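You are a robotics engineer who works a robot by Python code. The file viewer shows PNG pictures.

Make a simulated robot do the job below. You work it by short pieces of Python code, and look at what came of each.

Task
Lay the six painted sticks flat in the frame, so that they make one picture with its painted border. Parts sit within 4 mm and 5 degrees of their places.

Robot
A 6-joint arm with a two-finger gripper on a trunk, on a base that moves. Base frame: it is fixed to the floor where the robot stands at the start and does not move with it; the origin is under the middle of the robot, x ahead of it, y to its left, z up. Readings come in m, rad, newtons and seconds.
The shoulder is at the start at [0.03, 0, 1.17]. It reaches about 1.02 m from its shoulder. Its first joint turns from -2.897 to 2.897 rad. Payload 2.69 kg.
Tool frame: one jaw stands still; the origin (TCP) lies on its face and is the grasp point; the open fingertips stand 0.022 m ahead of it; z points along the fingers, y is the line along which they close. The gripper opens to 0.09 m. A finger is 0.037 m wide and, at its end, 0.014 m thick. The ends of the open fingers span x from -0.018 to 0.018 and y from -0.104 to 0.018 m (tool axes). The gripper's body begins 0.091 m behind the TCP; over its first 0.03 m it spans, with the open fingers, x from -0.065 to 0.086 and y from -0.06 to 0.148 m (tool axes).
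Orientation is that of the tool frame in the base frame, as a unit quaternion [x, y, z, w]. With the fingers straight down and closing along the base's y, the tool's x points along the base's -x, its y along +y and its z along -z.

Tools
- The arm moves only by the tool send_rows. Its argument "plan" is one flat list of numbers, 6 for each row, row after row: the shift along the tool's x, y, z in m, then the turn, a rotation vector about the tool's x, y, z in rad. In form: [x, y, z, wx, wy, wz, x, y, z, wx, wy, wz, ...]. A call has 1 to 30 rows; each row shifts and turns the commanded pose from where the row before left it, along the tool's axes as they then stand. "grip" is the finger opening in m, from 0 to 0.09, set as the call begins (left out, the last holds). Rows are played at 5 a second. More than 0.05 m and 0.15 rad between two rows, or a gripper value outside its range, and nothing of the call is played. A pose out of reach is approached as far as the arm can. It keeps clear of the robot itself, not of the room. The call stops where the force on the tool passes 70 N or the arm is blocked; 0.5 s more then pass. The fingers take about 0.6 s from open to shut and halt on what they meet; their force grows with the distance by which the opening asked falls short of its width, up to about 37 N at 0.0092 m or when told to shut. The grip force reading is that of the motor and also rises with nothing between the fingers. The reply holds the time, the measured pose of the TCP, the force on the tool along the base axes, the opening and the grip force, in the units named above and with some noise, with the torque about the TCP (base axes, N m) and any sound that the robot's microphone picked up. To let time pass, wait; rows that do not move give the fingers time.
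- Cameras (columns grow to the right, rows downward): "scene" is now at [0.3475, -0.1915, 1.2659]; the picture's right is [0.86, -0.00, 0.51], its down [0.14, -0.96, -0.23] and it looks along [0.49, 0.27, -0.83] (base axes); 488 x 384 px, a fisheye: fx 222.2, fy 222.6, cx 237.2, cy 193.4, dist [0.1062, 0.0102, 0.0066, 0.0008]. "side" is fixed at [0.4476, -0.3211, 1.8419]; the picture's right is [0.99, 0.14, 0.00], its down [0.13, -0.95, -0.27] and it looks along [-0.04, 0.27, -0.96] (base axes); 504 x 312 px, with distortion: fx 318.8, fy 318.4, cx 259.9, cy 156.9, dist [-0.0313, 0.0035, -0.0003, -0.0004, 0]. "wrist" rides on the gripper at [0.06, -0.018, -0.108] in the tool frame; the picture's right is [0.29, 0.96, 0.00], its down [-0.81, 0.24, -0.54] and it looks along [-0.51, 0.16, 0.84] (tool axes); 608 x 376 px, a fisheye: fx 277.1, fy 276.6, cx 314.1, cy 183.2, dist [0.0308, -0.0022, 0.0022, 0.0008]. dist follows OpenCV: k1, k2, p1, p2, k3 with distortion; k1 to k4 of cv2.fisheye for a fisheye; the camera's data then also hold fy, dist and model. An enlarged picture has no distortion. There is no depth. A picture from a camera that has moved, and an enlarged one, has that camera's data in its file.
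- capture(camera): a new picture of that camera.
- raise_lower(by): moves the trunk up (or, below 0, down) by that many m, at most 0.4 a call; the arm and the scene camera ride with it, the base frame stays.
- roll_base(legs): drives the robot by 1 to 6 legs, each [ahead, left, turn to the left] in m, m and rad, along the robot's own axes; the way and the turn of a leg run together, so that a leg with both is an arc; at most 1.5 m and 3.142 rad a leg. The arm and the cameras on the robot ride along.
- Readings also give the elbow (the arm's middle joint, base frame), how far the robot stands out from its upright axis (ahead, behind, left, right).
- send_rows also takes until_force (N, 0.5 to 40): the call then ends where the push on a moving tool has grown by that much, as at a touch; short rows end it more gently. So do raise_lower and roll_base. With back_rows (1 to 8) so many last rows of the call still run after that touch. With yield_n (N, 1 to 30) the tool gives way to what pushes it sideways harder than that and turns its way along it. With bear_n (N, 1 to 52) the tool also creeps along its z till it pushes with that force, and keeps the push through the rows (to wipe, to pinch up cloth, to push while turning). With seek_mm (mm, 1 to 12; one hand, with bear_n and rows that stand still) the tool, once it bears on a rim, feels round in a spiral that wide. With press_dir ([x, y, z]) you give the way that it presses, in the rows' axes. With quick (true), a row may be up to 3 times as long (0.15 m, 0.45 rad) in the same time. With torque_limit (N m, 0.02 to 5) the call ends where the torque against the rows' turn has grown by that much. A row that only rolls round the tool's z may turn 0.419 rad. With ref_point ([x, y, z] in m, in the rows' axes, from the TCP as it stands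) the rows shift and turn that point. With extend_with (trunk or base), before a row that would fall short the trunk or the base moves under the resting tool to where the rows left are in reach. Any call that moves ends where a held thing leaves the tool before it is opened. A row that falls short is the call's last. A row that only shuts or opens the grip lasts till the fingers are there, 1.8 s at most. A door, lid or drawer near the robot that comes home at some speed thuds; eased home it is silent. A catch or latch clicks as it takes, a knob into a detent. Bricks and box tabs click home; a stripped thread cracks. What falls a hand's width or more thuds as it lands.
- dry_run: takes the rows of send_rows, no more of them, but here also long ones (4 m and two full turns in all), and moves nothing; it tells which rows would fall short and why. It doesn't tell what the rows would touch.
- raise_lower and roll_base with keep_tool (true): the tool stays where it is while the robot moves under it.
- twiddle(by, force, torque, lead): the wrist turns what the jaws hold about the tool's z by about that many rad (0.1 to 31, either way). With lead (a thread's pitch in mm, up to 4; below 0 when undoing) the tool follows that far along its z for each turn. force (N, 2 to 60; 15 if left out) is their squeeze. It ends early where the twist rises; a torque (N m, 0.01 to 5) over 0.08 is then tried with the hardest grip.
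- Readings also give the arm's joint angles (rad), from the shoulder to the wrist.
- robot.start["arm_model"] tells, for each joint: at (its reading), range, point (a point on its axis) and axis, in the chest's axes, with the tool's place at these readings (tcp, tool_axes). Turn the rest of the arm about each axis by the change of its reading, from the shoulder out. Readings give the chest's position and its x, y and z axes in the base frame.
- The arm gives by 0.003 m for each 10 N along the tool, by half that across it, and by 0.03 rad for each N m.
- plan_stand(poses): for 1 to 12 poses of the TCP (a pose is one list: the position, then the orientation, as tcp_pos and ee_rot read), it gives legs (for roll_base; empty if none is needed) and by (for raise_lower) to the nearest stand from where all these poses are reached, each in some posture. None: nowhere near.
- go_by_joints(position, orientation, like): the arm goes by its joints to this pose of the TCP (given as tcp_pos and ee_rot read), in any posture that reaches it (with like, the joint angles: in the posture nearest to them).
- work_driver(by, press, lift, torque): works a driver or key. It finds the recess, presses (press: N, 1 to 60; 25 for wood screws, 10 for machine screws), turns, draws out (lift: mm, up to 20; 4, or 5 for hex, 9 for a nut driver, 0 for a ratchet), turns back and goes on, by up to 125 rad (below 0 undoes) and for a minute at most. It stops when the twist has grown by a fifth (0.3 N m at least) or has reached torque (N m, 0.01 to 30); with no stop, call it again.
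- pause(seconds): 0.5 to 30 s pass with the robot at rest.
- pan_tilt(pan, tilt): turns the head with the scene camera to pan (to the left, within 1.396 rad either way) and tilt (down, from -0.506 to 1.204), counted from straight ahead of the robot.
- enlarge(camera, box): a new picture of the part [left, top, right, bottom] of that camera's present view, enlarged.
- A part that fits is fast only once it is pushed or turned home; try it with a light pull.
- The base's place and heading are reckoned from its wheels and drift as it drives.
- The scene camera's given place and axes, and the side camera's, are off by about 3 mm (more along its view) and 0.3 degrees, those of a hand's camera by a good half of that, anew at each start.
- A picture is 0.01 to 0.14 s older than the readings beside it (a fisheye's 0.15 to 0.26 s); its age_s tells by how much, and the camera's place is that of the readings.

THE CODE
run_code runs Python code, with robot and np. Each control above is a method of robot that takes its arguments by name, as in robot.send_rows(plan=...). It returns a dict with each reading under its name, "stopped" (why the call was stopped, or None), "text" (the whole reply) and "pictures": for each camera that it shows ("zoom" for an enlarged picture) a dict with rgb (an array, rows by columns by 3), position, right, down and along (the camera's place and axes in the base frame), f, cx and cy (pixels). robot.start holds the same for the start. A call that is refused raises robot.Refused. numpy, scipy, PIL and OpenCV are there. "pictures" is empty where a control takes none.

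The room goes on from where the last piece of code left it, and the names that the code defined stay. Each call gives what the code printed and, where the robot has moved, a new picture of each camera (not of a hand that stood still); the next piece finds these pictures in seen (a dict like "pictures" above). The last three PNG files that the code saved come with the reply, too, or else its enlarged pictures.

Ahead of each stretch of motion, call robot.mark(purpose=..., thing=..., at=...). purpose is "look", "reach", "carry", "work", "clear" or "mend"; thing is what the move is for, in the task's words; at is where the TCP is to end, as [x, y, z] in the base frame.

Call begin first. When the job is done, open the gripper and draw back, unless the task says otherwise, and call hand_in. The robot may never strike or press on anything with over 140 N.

Request:
begin()

```text
The code runs in /workdir/runs/start0.
clock: 0.0
tcp_pos: [0.3064, -0.3297, 1.1713]
ee_rot: [0.001, 1.0, 0.0, 0.0]
ft_force: [-0.1, 0.5, -0.1]
torque: [0.01, 0.02, 0.01]
finger_gap: 0.0899
finger_force: 0.0
joint angles: [0.873, 0.115, 0.0, 1.993, 0.0, 1.035, -0.873]
elbow: [0.0843, -0.0678, 1.5703]
trunk travel left (down, up): [-0.239, 0.301]
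robot x, y, heading: [0.0035, 0.001, 0.0]
stands out: [0.386, 0.27, 0.27, 0.437]
chest position: [0.0021, -0.0004, 1.1689]
chest axes: [[1.0, 0.0, -0.0015], [0.0, 1.0, 0.0014], [0.0015, -0.0014, 1.0]]
head pan, tilt: [-0.534, -0.269]
at 0 s; pictures: scene, wrist, side
```

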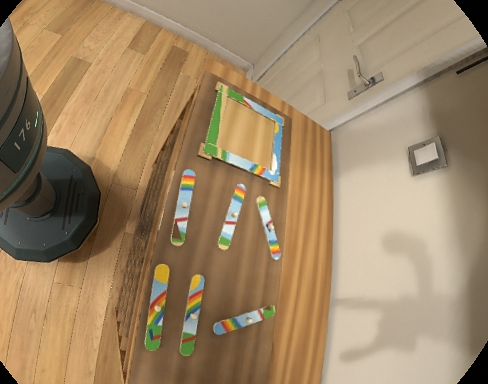

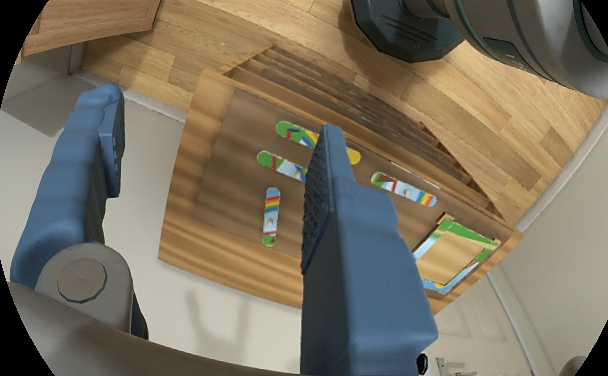

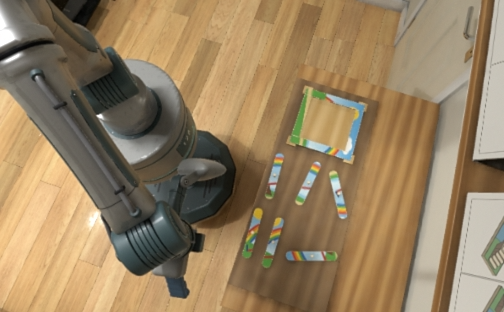

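```python
from PIL import Image
import cv2
print(robot.start.keys())
print(robot.start['arm_model'])
for k,p in robot.start['pictures'].items():
    print(k,{a:b for a,b in p.items() if a!='rgb'})
z1=robot.enlarge(camera='side',box=[220,70,400,290])
z2=robot.enlarge(camera='scene',box=[180,70,310,200])
z3=robot.enlarge(camera='scene',box=[130,160,300,370])
for z in (z1,z2,z3):
    p=z['pictures']['zoom'];print(p['rgb'].shape,{a:b for a,b in p.items() if a!='rgb'})
print(z1['text'])
```

```text
dict_keys(['stopped', 'text', 'clock', 'tcp_pos', 'ee_rot', 'ft_force', 'torque', 'finger_gap', 'finger_force', 'joint angles', 'elbow', 'trunk travel left (down, up)', 'robot x, y, heading', 'stands out', 'chest position', 'chest axes', 'head pan, tilt', 'pictures', 'arm_model'])
{'at': [0.87319, 0.11449, 0.0, 1.99229, 0.00017, 1.03411, -0.87319], 'range': [[-2.86234, 2.86234], [-1.46608, 2.05949], [0.0, 0.0], [0.03491, 2.56563], [-2.86234, 2.86234], [-2.00713, 2.00713], [-3.00197, 3.00197]], 'point': [[0.0285, 0.0014, -0.1724], [0.0282, 0.0016, 0.0007], [0.037, -0.0089, 0.1216], [0.0826, -0.0635, 0.3993], [0.1618, -0.1579, 0.3724], [0.3026, -0.3259, 0.2428], [0.3027, -0.326, 0.1728]], 'axis': [[0.0015, -0.0014, -1.0], [0.7664, 0.6424, 0.0003], [0.0, 0.0, 0.0], [0.7664, 0.6424, 0.0003], [0.5531, -0.6596, -0.5089], [0.7664, 0.6423, 0.0004], [0.0021, -0.0019, -1.0]], 'slides': [False, False, False, False, False, False, False], 'tcp': [0.3031, -0.3263, 0.0048], 'tool_axes': [[-1.0, 0.0, -0.0021], [0.0, 1.0, -0.0019], [0.0021, -0.0019, -1.0]]}
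scene {'position': array([ 0.3475, -0.1915,  1.2659]), 'right': array([ 8.613e-01, -4.000e-04,  5.081e-01]), 'down': array([ 0.1353, -0.9637, -0.2301]), 'along': array([ 0.4898,  0.2669, -0.83  ]), 'f': 222.2, 'cx': 237.2, 'cy': 193.4, 'fy': 222.6, 'dist': array([0.1062, 0.0102, 0.0066, 0.0008]), 'model': 'fisheye', 'age_s': 0.248}
wrist {'position': array([ 0.2473, -0.347 ,  1.2806]), 'right': array([-0.2888,  0.9574,  0.0011]), 'down': array([0.8089, 0.2434, 0.5353]), 'along': array([ 0.5123,  0.1555, -0.8446]), 'f': 277.1, 'cx': 314.1, 'cy': 183.2, 'fy': 276.6, 'dist': array([ 0.0308, -0.0022,  0.0022,  0.0008]), 'model': 'fisheye', 'age_s': 0.201}
side {'position': array([ 0.4476, -0.3211,  1.8419]), 'right': array([0.9903, 0.1388, 0.    ]), 'down': array([ 0.1336, -0.9534, -0.2705]), 'along': array([-0.0375,  0.2678, -0.9627]), 'f': 318.8, 'cx': 259.9, 'cy': 156.9, 'fy': 318.4, 'dist': array([-0.0313,  0.0035, -0.0003, -0.0004,  0.    ]), 'model': 'radial', 'age_s': 0.138}
(313, 504, 3) {'position': array([ 0.4476, -0.3211,  1.8419]), 'right': array([0.9903, 0.1388, 0.    ]), 'down': array([ 0.1336, -0.9534, -0.2705]), 'along': array([-0.0375,  0.2678, -0.9627]), 'f': 447.6, 'cx': 180.4, 'cy': 123.1, 'age_s': 0.138}
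(488, 488, 3) {'position': array([ 0.3475, -0.1915,  1.2659]), 'right': array([ 8.613e-01, -4.000e-04,  5.081e-01]), 'down': array([ 0.1353, -0.9637, -0.2301]), 'along': array([ 0.4898,  0.2669, -0.83  ]), 'f': 759.8, 'cx': 213.4, 'cy': 464.6, 'age_s': 0.248}
(488, 488, 3) {'position': array([ 0.3475, -0.1915,  1.2659]), 'right': array([ 8.613e-01, -4.000e-04,  5.081e-01]), 'down': array([ 0.1353, -0.9637, -0.2301]), 'along': array([ 0.4898,  0.2669, -0.83  ]), 'f': 427.3, 'cx': 299.6, 'cy': 67.8, 'age_s': 0.248}
1.40 times; it has an f, cx and cy of its own
at 0 s; pictures: 002_zoom.png, 003_zoom.png, 004_zoom.png
```

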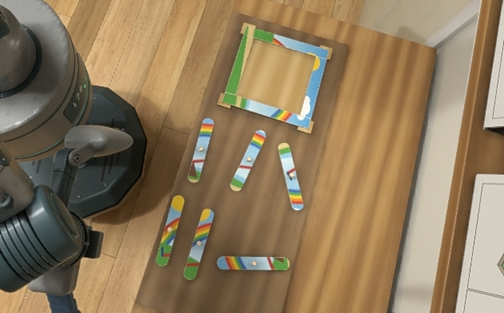

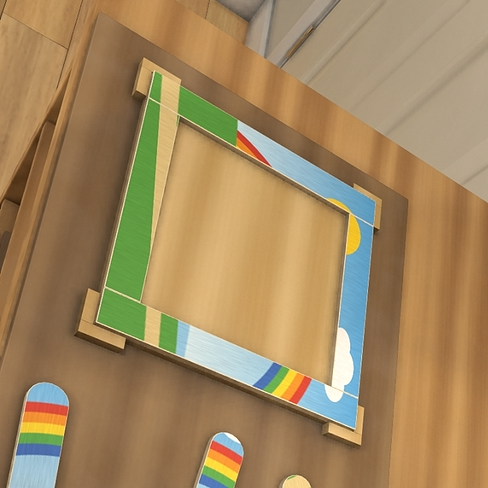

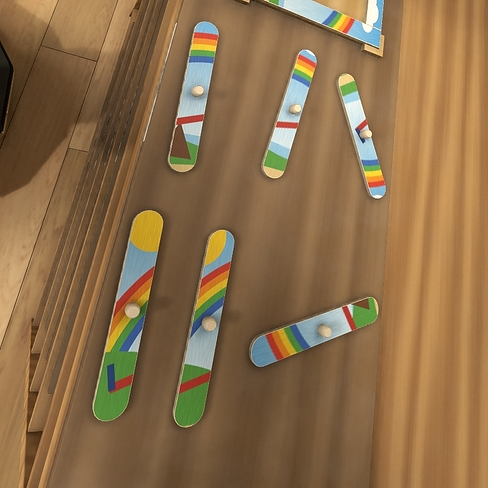

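```python
def Z(cam,box):
    return robot.enlarge(camera=cam,box=box)['pictures']['zoom']
sideF=Z('side',[275,80,385,170])
sideA=Z('side',[255,145,365,225])
sideB=Z('side',[230,200,345,275])
for p in (sideF,sideA,sideB): print(p['rgb'].shape,p['f'],p['cx'],p['cy'])
def save(p,n,s=2):
    im=p['rgb'] if isinstance(p,dict) else p
    Image.fromarray(cv2.resize(im,None,fx=s,fy=s,interpolation=cv2.INTER_CUBIC)).save(n)
save(sideF,'a.png');save(sideA,'b.png');save(sideB,'c.png')
```

```text
(313, 504, 3) 1098.5 8.8 266.9
(313, 504, 3) 1237.3 56.4 46.3
(313, 504, 3) 1311.8 137.3 -177.7
at 0 s; pictures: a.png, b.png, c.png
```

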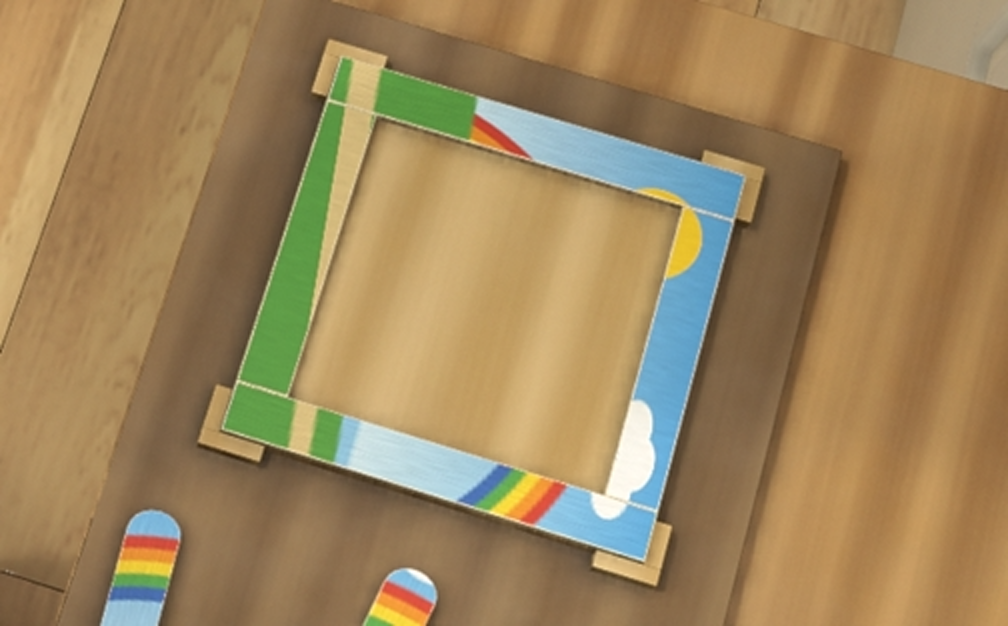

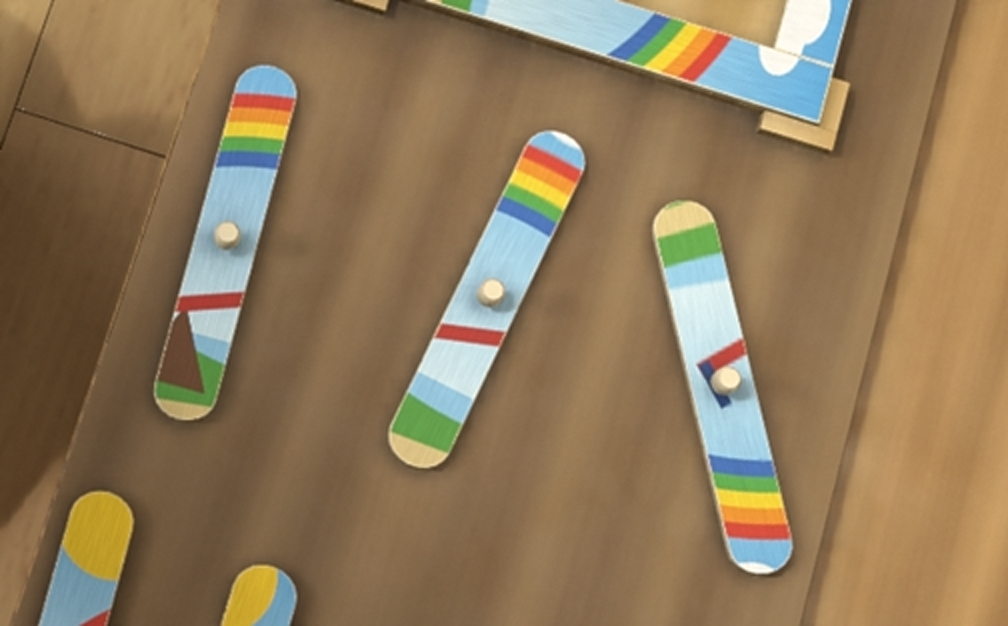

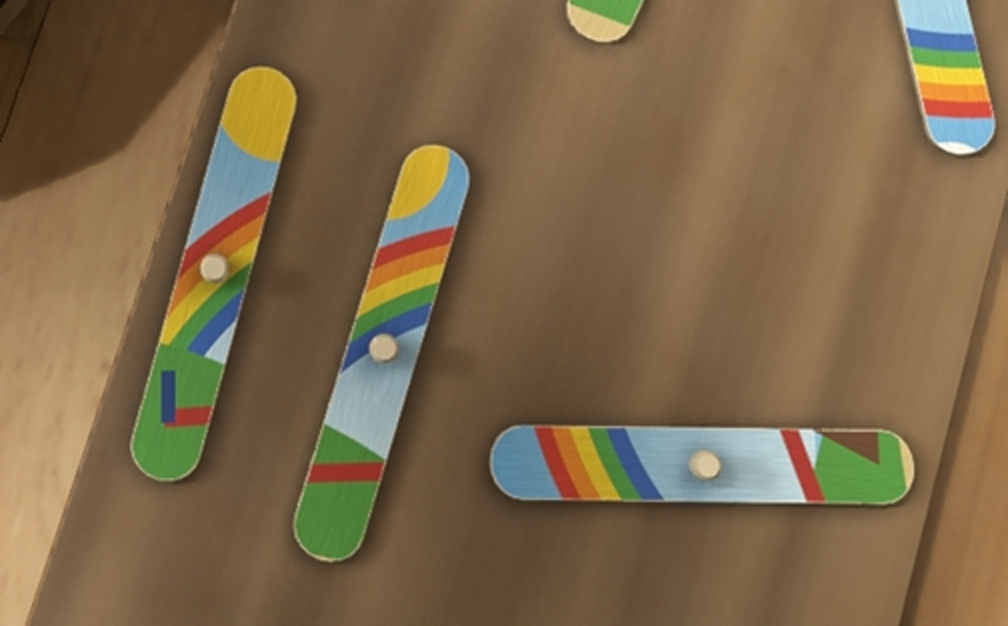

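```python
scF=Z('scene',[195,80,295,190])
scA=Z('scene',[165,160,290,265])
scB=Z('scene',[135,255,285,365])
for p in (scF,scA,scB): print(p['rgb'].shape,p['f'],p['cx'],p['cy'])
save(scF,'a.png');save(scA,'b.png');save(scB,'c.png')
```

```text
(488, 488, 3) 912.0 208.4 501.5
(488, 488, 3) 830.4 282.9 167.7
(488, 488, 3) 600.6 336.8 -123.5
at 0 s; pictures: a.png, b.png, c.png
```

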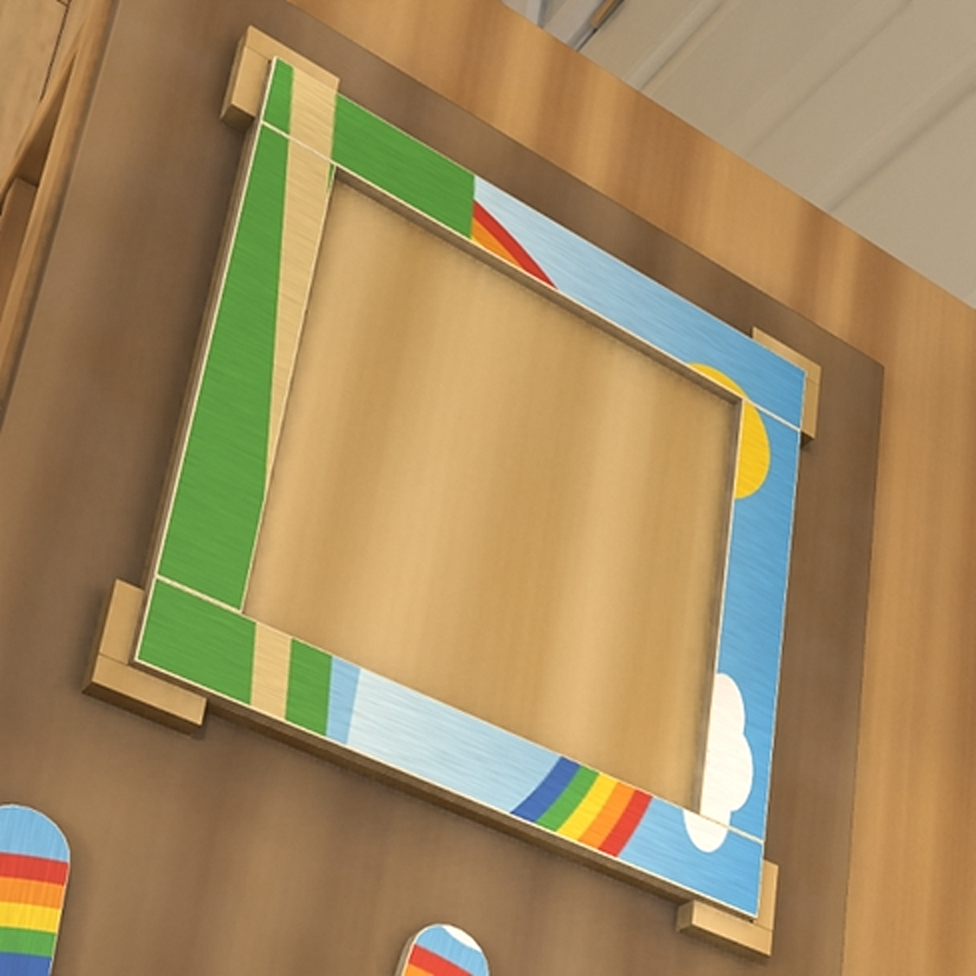

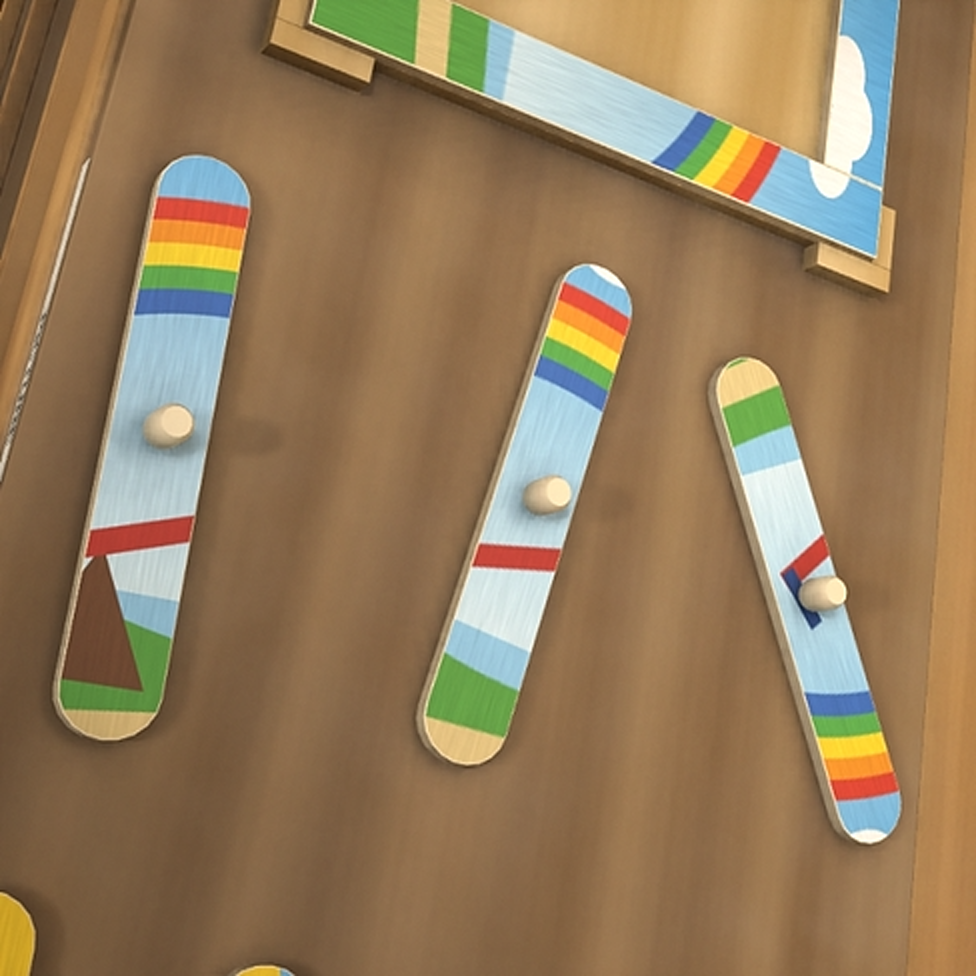

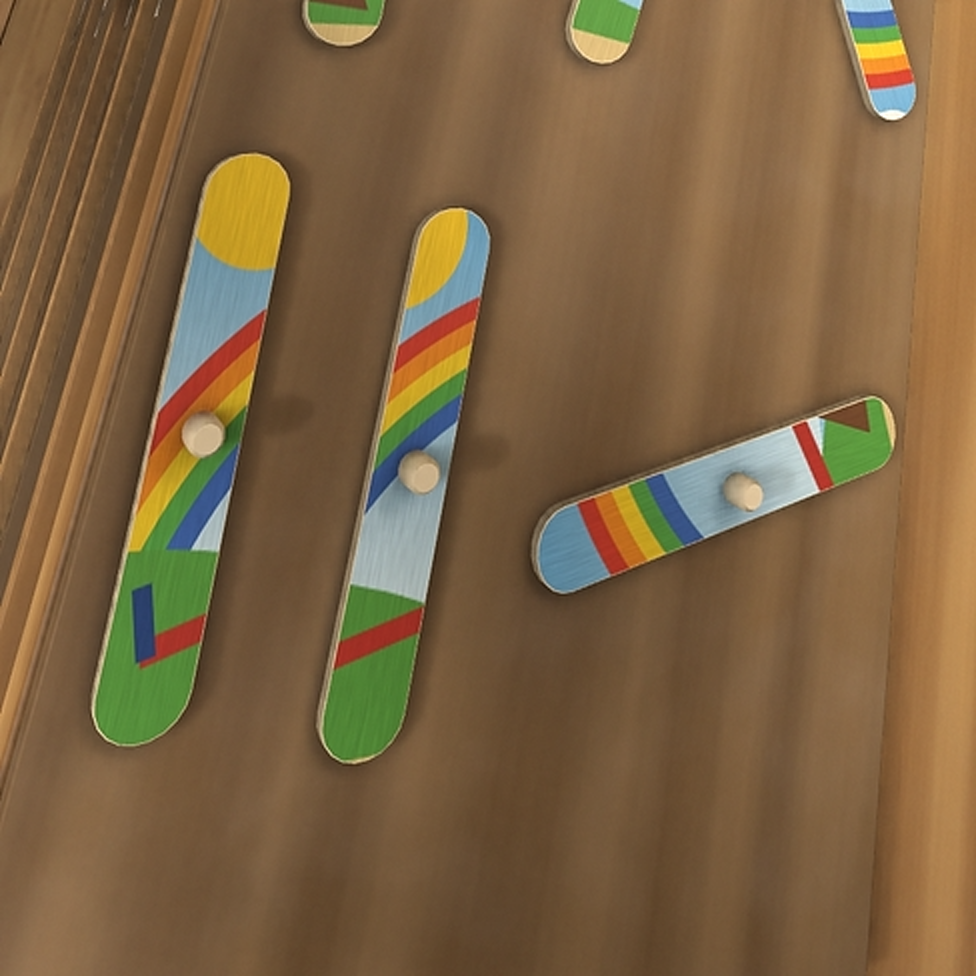

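```python
np.set_printoptions(precision=4,suppress=True,linewidth=150)
def ray(p,u,v,s=1):
    u=(u+.5)/s-.5; v=(v+.5)/s-.5
    if 'dist' in p:
        K=np.array([[p['f'],0,p['cx']],[0,p['fy'],p['cy']],[0,0,1.]])
        pt=np.array([[[u,v]]],float)
        if p['model']=='fisheye': x,y=cv2.fisheye.undistortPoints(pt,K,np.array(p['dist']))[0,0]
        else: x,y=cv2.undistortPoints(pt,K,np.array(p['dist']))[0,0]
    else: x=(u-p['cx'])/p['f'];y=(v-p['cy'])/p['f']
    d=p['along']+x*p['right']+y*p['down']
    return np.array(p['position']),d/np.linalg.norm(d)
def tri(*rs):
    A=np.zeros((3,3));b=np.zeros(3)
    for o,d in rs:
        M=np.eye(3)-np.outer(d,d);A+=M;b+=M@o
    X=np.linalg.solve(A,b)
    return X,[round(1000*np.linalg.norm(np.cross(X-o,d)),2) for o,d in rs]
def onz(r,z):
    o,d=r;return o+d*(z-o[2])/d[2]
def proj(p,X):
    X=np.asarray(X,float);D=X-p['position']
    x=D@p['right'];y=D@p['down'];z=D@p['along']
    x=x/z;y=y/z
    if 'dist' in p:
        k=p['dist']
        if p['model']=='fisheye':
            r=np.hypot(x,y)+1e-12;t=np.arctan(r);td=t*(1+k[0]*t**2+k[1]*t**4+k[2]*t**6+k[3]*t**8);x=x*td/r;y=y*td/r
        else:
            r2=x*x+y*y;g=1+k[0]*r2+k[1]*r2**2+k[4]*r2**3
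            x,y=x*g+2*k[2]*x*y+k[3]*(r2+2*x*x),y*g+k[2]*(r2+2*y*y)+2*k[3]*x*y
    return np.stack([p['cx']+p['f']*x,p['cy']+p.get('fy',p['f'])*y],-1)
pairs={
'F_outTL':((sideF,341,57),(scF,273,57)),
'F_outTR':((sideF,746,175),(scF,806,370)),
'F_outBR':((sideF,645,560),(scF,757,918)),
'F_outBL':((sideF,222,430),(scF,135,660)),
'F_inTL':((sideF,377,115),(scF,335,165)),
'F_inTR':((sideF,683,206),(scF,742,399)),
'F_inBR':((sideF,608,495),(scF,700,812)),
'F_inBL':((sideF,289,397),(scF,243,611)),
'kA':((sideA,227,234),(scA,174,421)),
'kB':((sideA,492,291),(scA,554,492)),
'kC':((sideA,728,379),(scA,830,592)),
'kD':((sideB,213,267),(scB,205,439)),
'kE':((sideB,383,347),(scB,422,476)),
'kF':((sideB,706,465),(scB,748,496)),
}
for k,(a,b) in pairs.items():
    print(k,*tri(ray(*a,2),ray(*b,2)))
```

```text
F_outTL [0.5321 0.2107 0.8719] [np.float64(0.35), np.float64(0.35)]
F_outTR [0.7305 0.175  0.8737] [np.float64(1.0), np.float64(1.0)]
F_outBR [ 0.6943 -0.0241  0.8756] [np.float64(0.61), np.float64(0.61)]
F_outBL [0.4964 0.0102 0.8767] [np.float64(0.05), np.float64(0.05)]
F_inTL [0.5524 0.1819 0.8725] [np.float64(0.42), np.float64(0.42)]
F_inTR [0.7016 0.1545 0.8735] [np.float64(0.75), np.float64(0.75)]
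F_inBR [0.6757 0.0055 0.8742] [np.float64(1.17), np.float64(1.17)]
F_inBL [0.5253 0.0308 0.8767] [np.float64(0.37), np.float64(0.37)]
kA [ 0.4628 -0.1062  0.8876] [np.float64(0.32), np.float64(0.32)]
kB [ 0.569  -0.1134  0.8838] [np.float64(0.61), np.float64(0.61)]
kC [ 0.664  -0.1346  0.882 ] [np.float64(0.93), np.float64(0.93)]
kD [ 0.4215 -0.2845  0.8884] [np.float64(1.39), np.float64(1.39)]
kE [ 0.4846 -0.303   0.8858] [np.float64(1.4), np.float64(1.4)]
kF [ 0.6013 -0.3265  0.8832] [np.float64(1.6), np.float64(1.6)]
at 0 s; pictures: none, as the robot has not moved
```

```python
def ortho(p,c,ex,w,h,z,res=0.00025):
    # image right = ex, image up = ey (ccw 90 from ex)
    ex=np.array([ex[0],ex[1],0.]);ex/=np.linalg.norm(ex);ey=np.array([-ex[1],ex[0],0])
    W=int(round(w/res));H=int(round(h/res))
    a=(np.arange(W)-(W-1)/2)*res;b=-(np.arange(H)-(H-1)/2)*res
    X=np.array([c[0],c[1],z])+a[None,:,None]*ex+b[:,None,None]*ey
    uv=proj(p,X).astype(np.float32)
    return cv2.remap(p['rgb'],uv[...,0],uv[...,1],cv2.INTER_CUBIC)
zs=0.869
ends={'A':(scA,(203,155),(104,739)),'B':(scA,(601,265),(459,764)),'C':(scA,(876,842),(741,358)),
'D':(scB,(252,154),(130,745)),'E':(scB,(457,209),(354,763)),'F':(scB,(538,560),(893,426))}
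st={}
for k,(p,top,bot) in ends.items():
    T=onz(ray(p,*top,2),zs);B=onz(ray(p,*bot,2),zs)
    u=(T-B);L=np.linalg.norm(u);u/=L
    st[k]=dict(c=(T+B)/2,u=u,p=p)
    print(k,(T+B)/2,L,np.degrees(np.arctan2(u[1],u[0])))
fin=np.array([onz(ray(*pairs[k][1],2),0.874) for k in ('F_inTL','F_inTR','F_inBR','F_inBL')])
print(fin,[np.linalg.norm(fin[i]-fin[(i+1)%4]) for i in range(4)])
fc=fin.mean(0);fu=(fin[1]+fin[2]-fin[0]-fin[3]);fu/=np.linalg.norm(fu);print(fc,np.degrees(np.arctan2(fu[1],fu[0])))
im=ortho(scF,fc,[fu[1],-fu[0]],0.22,0.22,0.874)
for i,k in enumerate('DEFABC'):
    s=st[k];o=ortho(s['p'],s['c'],[s['u'][1],-s['u'][0]],0.025,0.15,zs)
    x0=440-300+i*100
    im[140:740,x0:x0+100]=o
save(im,'a.png',1)
wr1=Z('wrist',[240,110,370,255]);wr2=Z('wrist',[360,160,510,300])
save(wr1,'b.png');save(wr2,'c.png')
```

```text
A [ 0.4642 -0.1045  0.869 ] 0.14910790152752434 84.26561837419587
B [ 0.5715 -0.112   0.869 ] 0.14973521544866936 72.8123894145272
C [ 0.6661 -0.1335  0.869 ] 0.14932893726702387 -72.68019329717885
D [ 0.4235 -0.2853  0.869 ] 0.14898358281084337 83.12365010604589
E [ 0.4873 -0.3038  0.869 ] 0.1490859111615111 80.9280387731398
F [ 0.605  -0.3264  0.869 ] 0.1483912955050477 -172.32510316519398
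[[0.5514 0.1809 0.874 ]
 [0.701  0.1549 0.874 ]
 [0.6758 0.0069 0.874 ]
 [0.5264 0.0327 0.874 ]] [np.float64(0.15183249701344698), np.float64(0.15012857878311753), np.float64(0.1516499011669439), np.float64(0.15026595460462683)]
[0.6136 0.0938 0.874 ] -9.8426691537131
at 0 s; pictures: a.png, b.png, c.png
```

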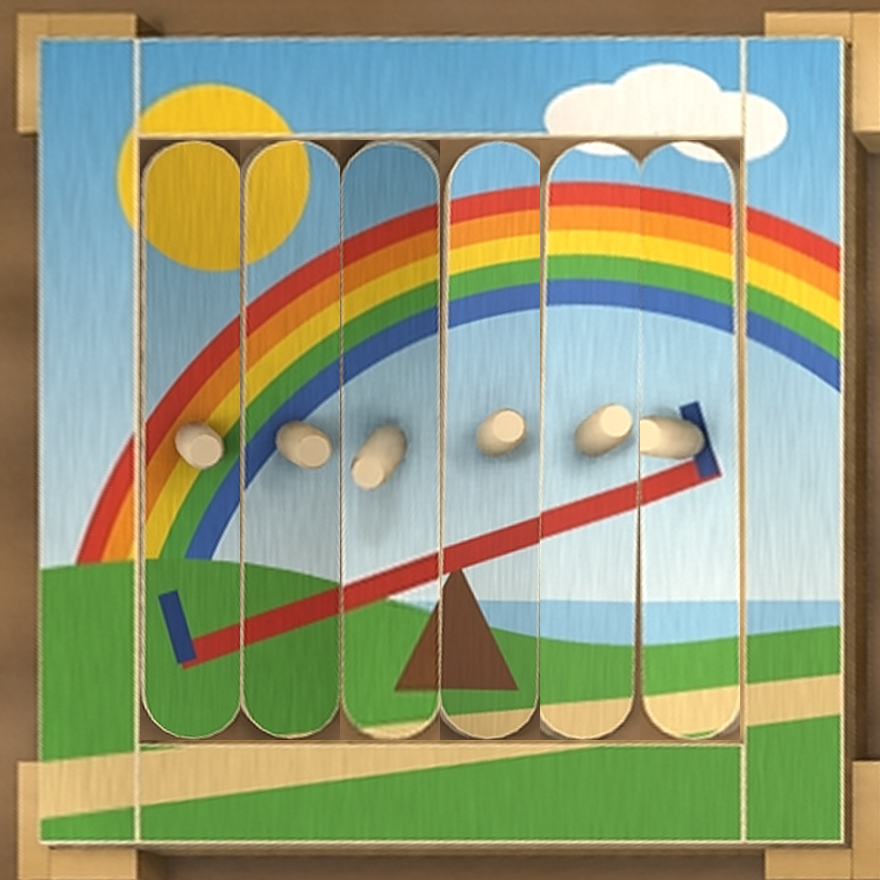

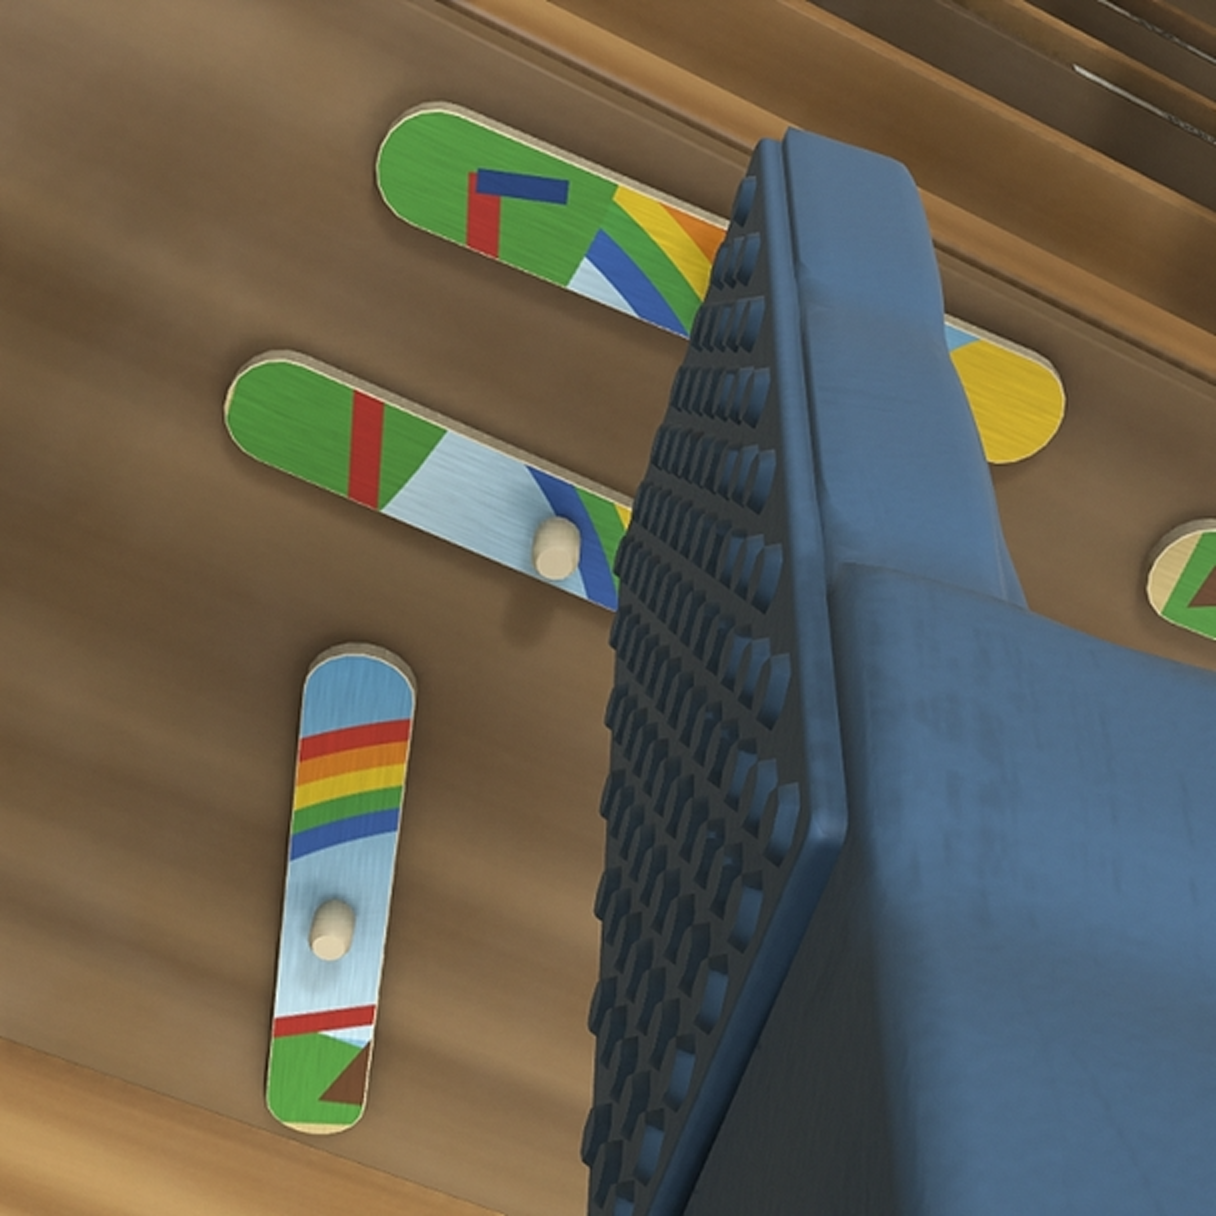

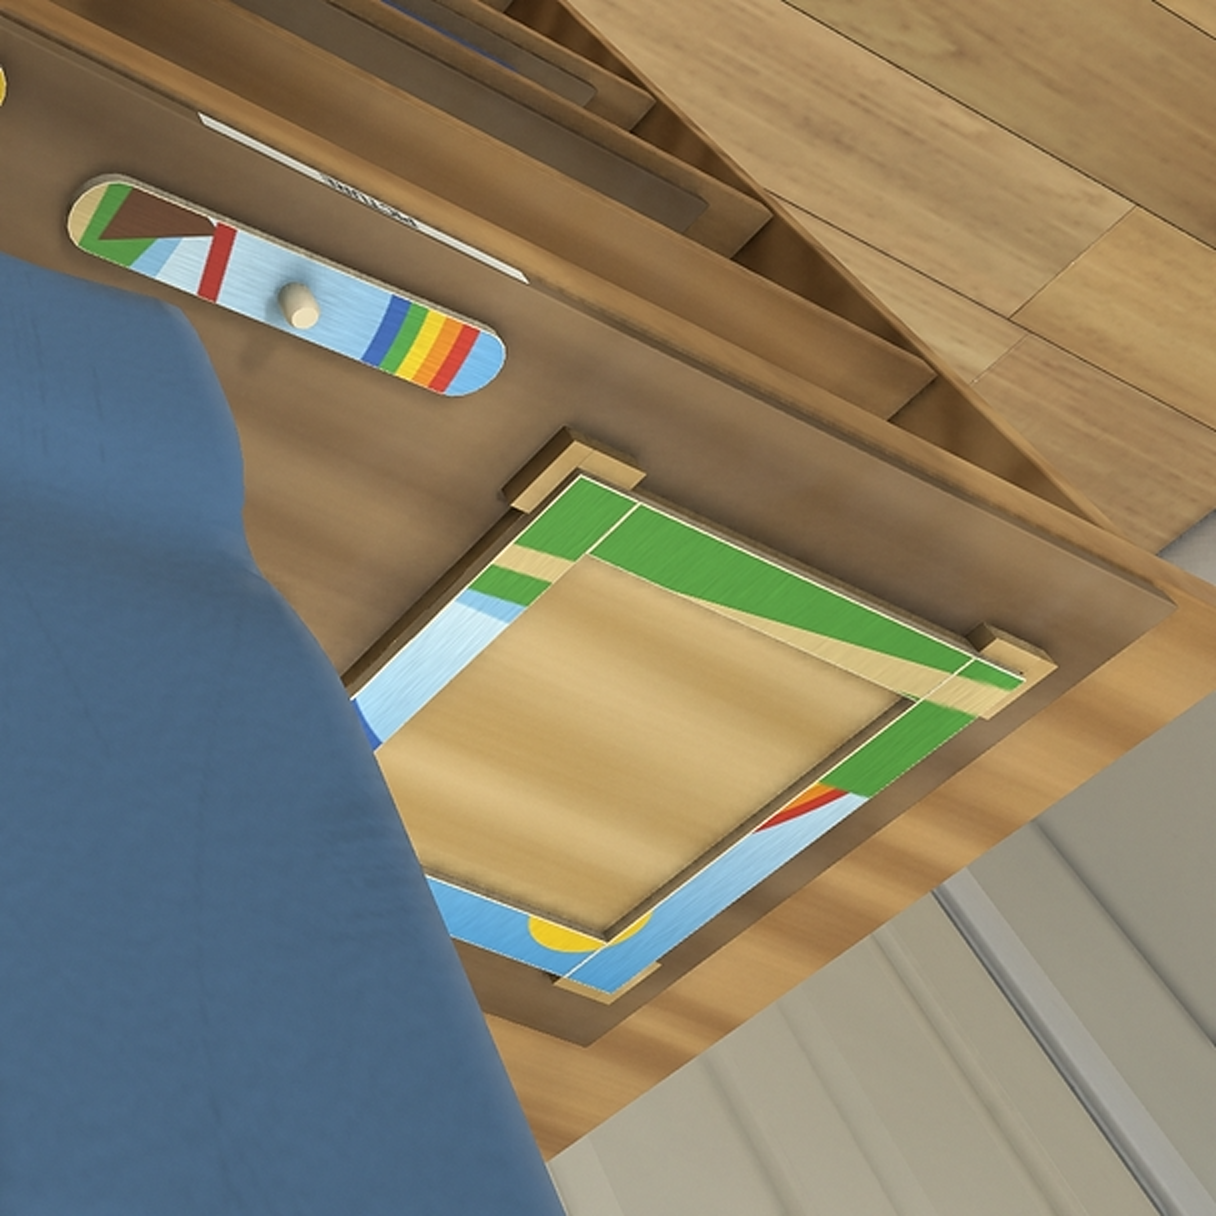

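```python
S0=robot.start['pictures']
def Zat(cam,X,half,ref=None):
    p=(ref or S0)[cam];u,v=proj(p,X)
    H,W=p['rgb'].shape[:2]
    b=[int(round(max(0,u-half))),int(round(max(0,v-half))),int(round(min(W,u+half))),int(round(min(H,v+half)))]
    return Z(cam,b)
kz=Zat('scene',[0.665,-0.134,0.875],14)
print(kz['f'],kz['rgb'].shape)
save(kz,'a.png')
g=Z('wrist',[0,60,450,376]);save(g,'b.png')
h=Z('side',[100,110,260,310]);save(h,'c.png')
```

```text
1820.5 (488, 488, 3)
at 0 s; pictures: a.png, b.png, c.png
```

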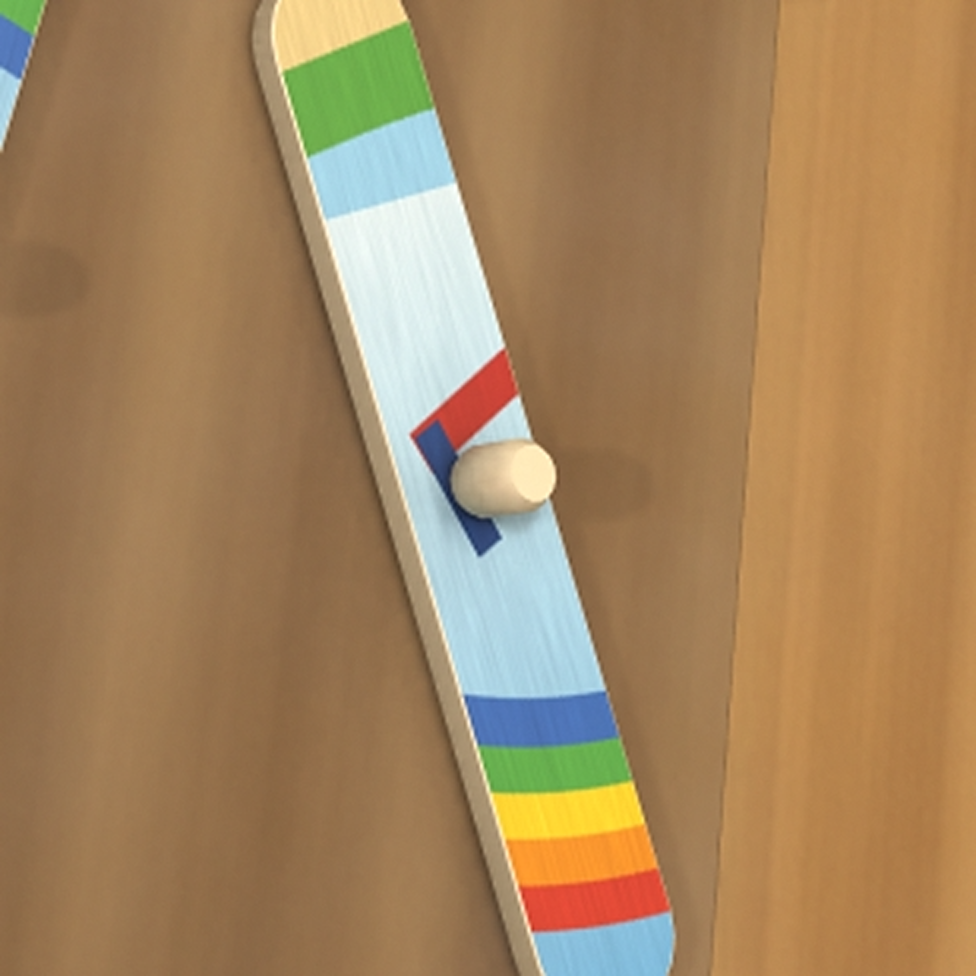

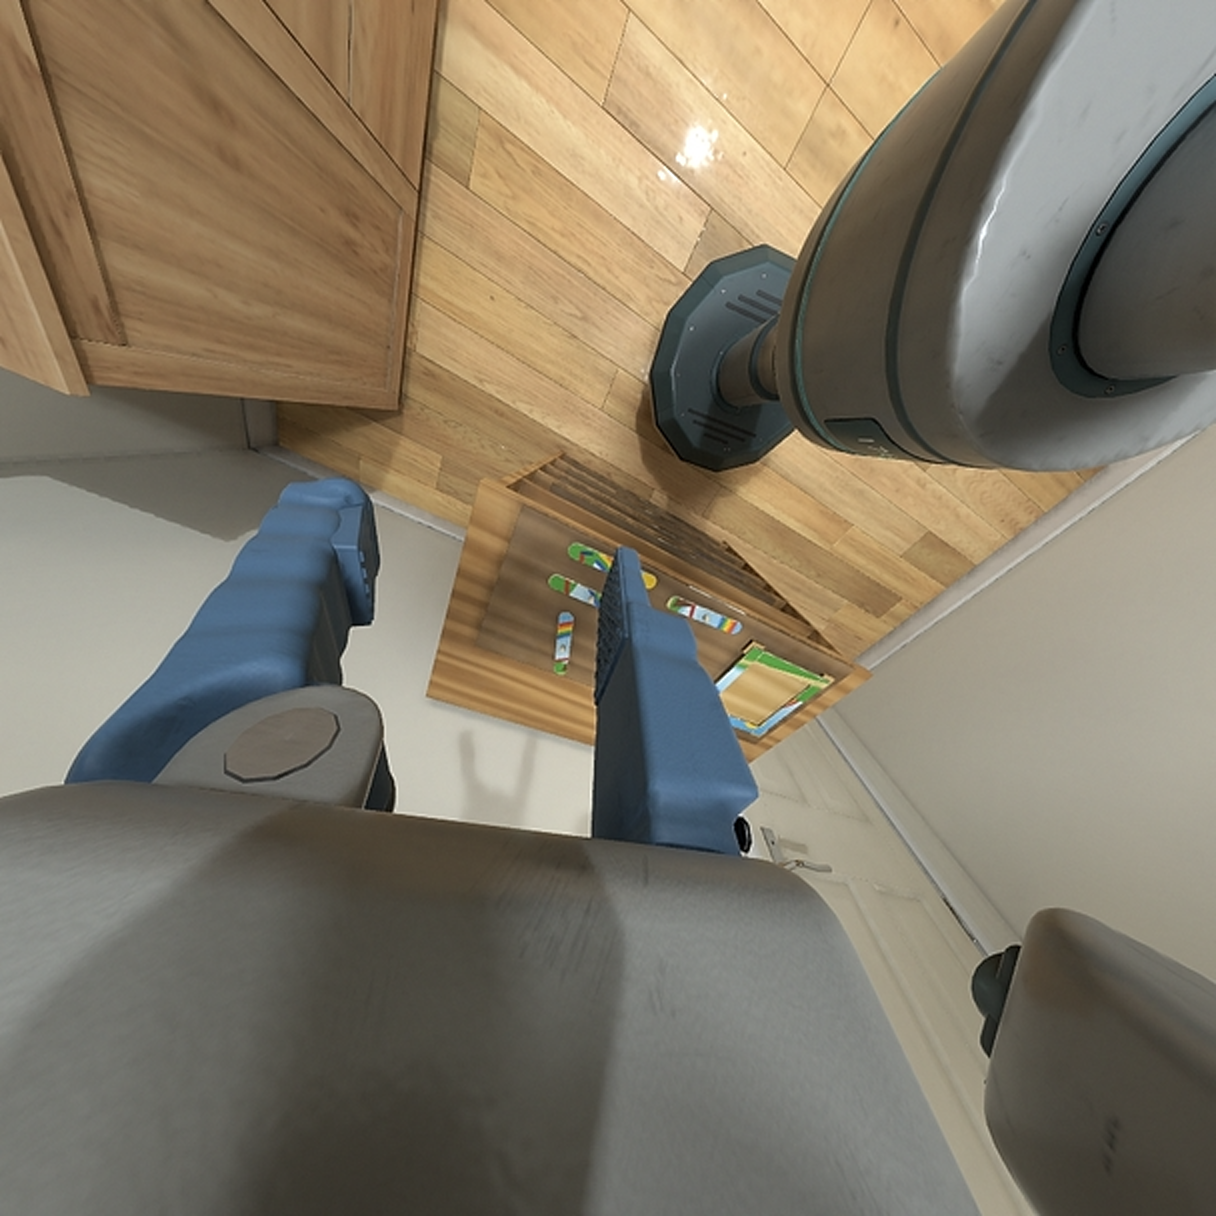

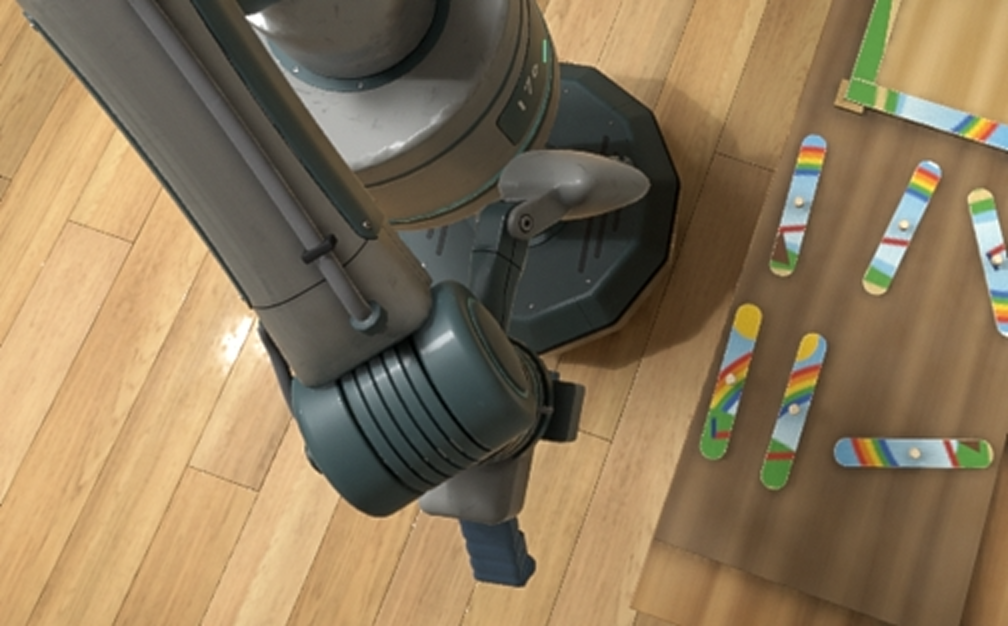

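```python
def Zpts(cam,Xs,ref,m=2):
    p=ref[cam];uv=proj(p,np.array(Xs));H,W=p['rgb'].shape[:2]
    lo=uv.min(0)-m;hi=uv.max(0)+m
    b=[int(max(0,np.floor(lo[0]))),int(max(0,np.floor(lo[1]))),int(min(W,np.ceil(hi[0]))),int(min(H,np.ceil(hi[1])))]
    return Z(cam,b)
def rect(c,u,L,W):
    u=np.array([u[0],u[1],0.]);n=np.array([-u[1],u[0],0]);c=np.array(c)
    return [c+a*L/2*u+b*W/2*n for a in(-1,1) for b in (-1,1)]
for k,s in st.items():
    s['sc0']=Zpts('scene',rect(s['c'],s['u'],0.155,0.03),S0)
    s['si0']=Zpts('side',rect(s['c'],s['u'],0.155,0.03),S0)
    print(k,s['sc0']['f'],s['si0']['f'])
fcor=[Zpts('scene',rect(fc+(X-fc)*0.75,fu,0.11,0.11),S0,0) for X in fin]
fcor_si=[Zpts('side',rect(fc+(X-fc)*0.75,fu,0.11,0.11),S0,0) for X in fin]
print([p['f'] for p in fcor],[p['f'] for p in fcor_si])
ims=[ortho(st[k]['sc0'],st[k]['c'],[st[k]['u'][1],-st[k]['u'][0]],0.032,0.16,zs,0.000125) for k in 'DEFABC']
save(np.hstack(ims),'a.png',1)
ims=[ortho(fcor[i],fin[i],[fu[1],-fu[0]],0.06,0.06,0.874,0.0001) for i in (1,2,0,3)]
save(np.vstack([np.hstack(ims[:2]),np.hstack(ims[2:])]),'b.png',1)
```

```text
A 1205.1 1842.3
B 1352.9 1871.7
C 1437.9 1770.2
D 873.0 1676.8
E 931.0 1672.0
F 1389.0 2750.4
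[1820.5, 1820.5, 1820.5, 1692.3] [2474.5, 2474.5, 2360.3, 2423.5]
at 0 s; pictures: a.png, b.png
```

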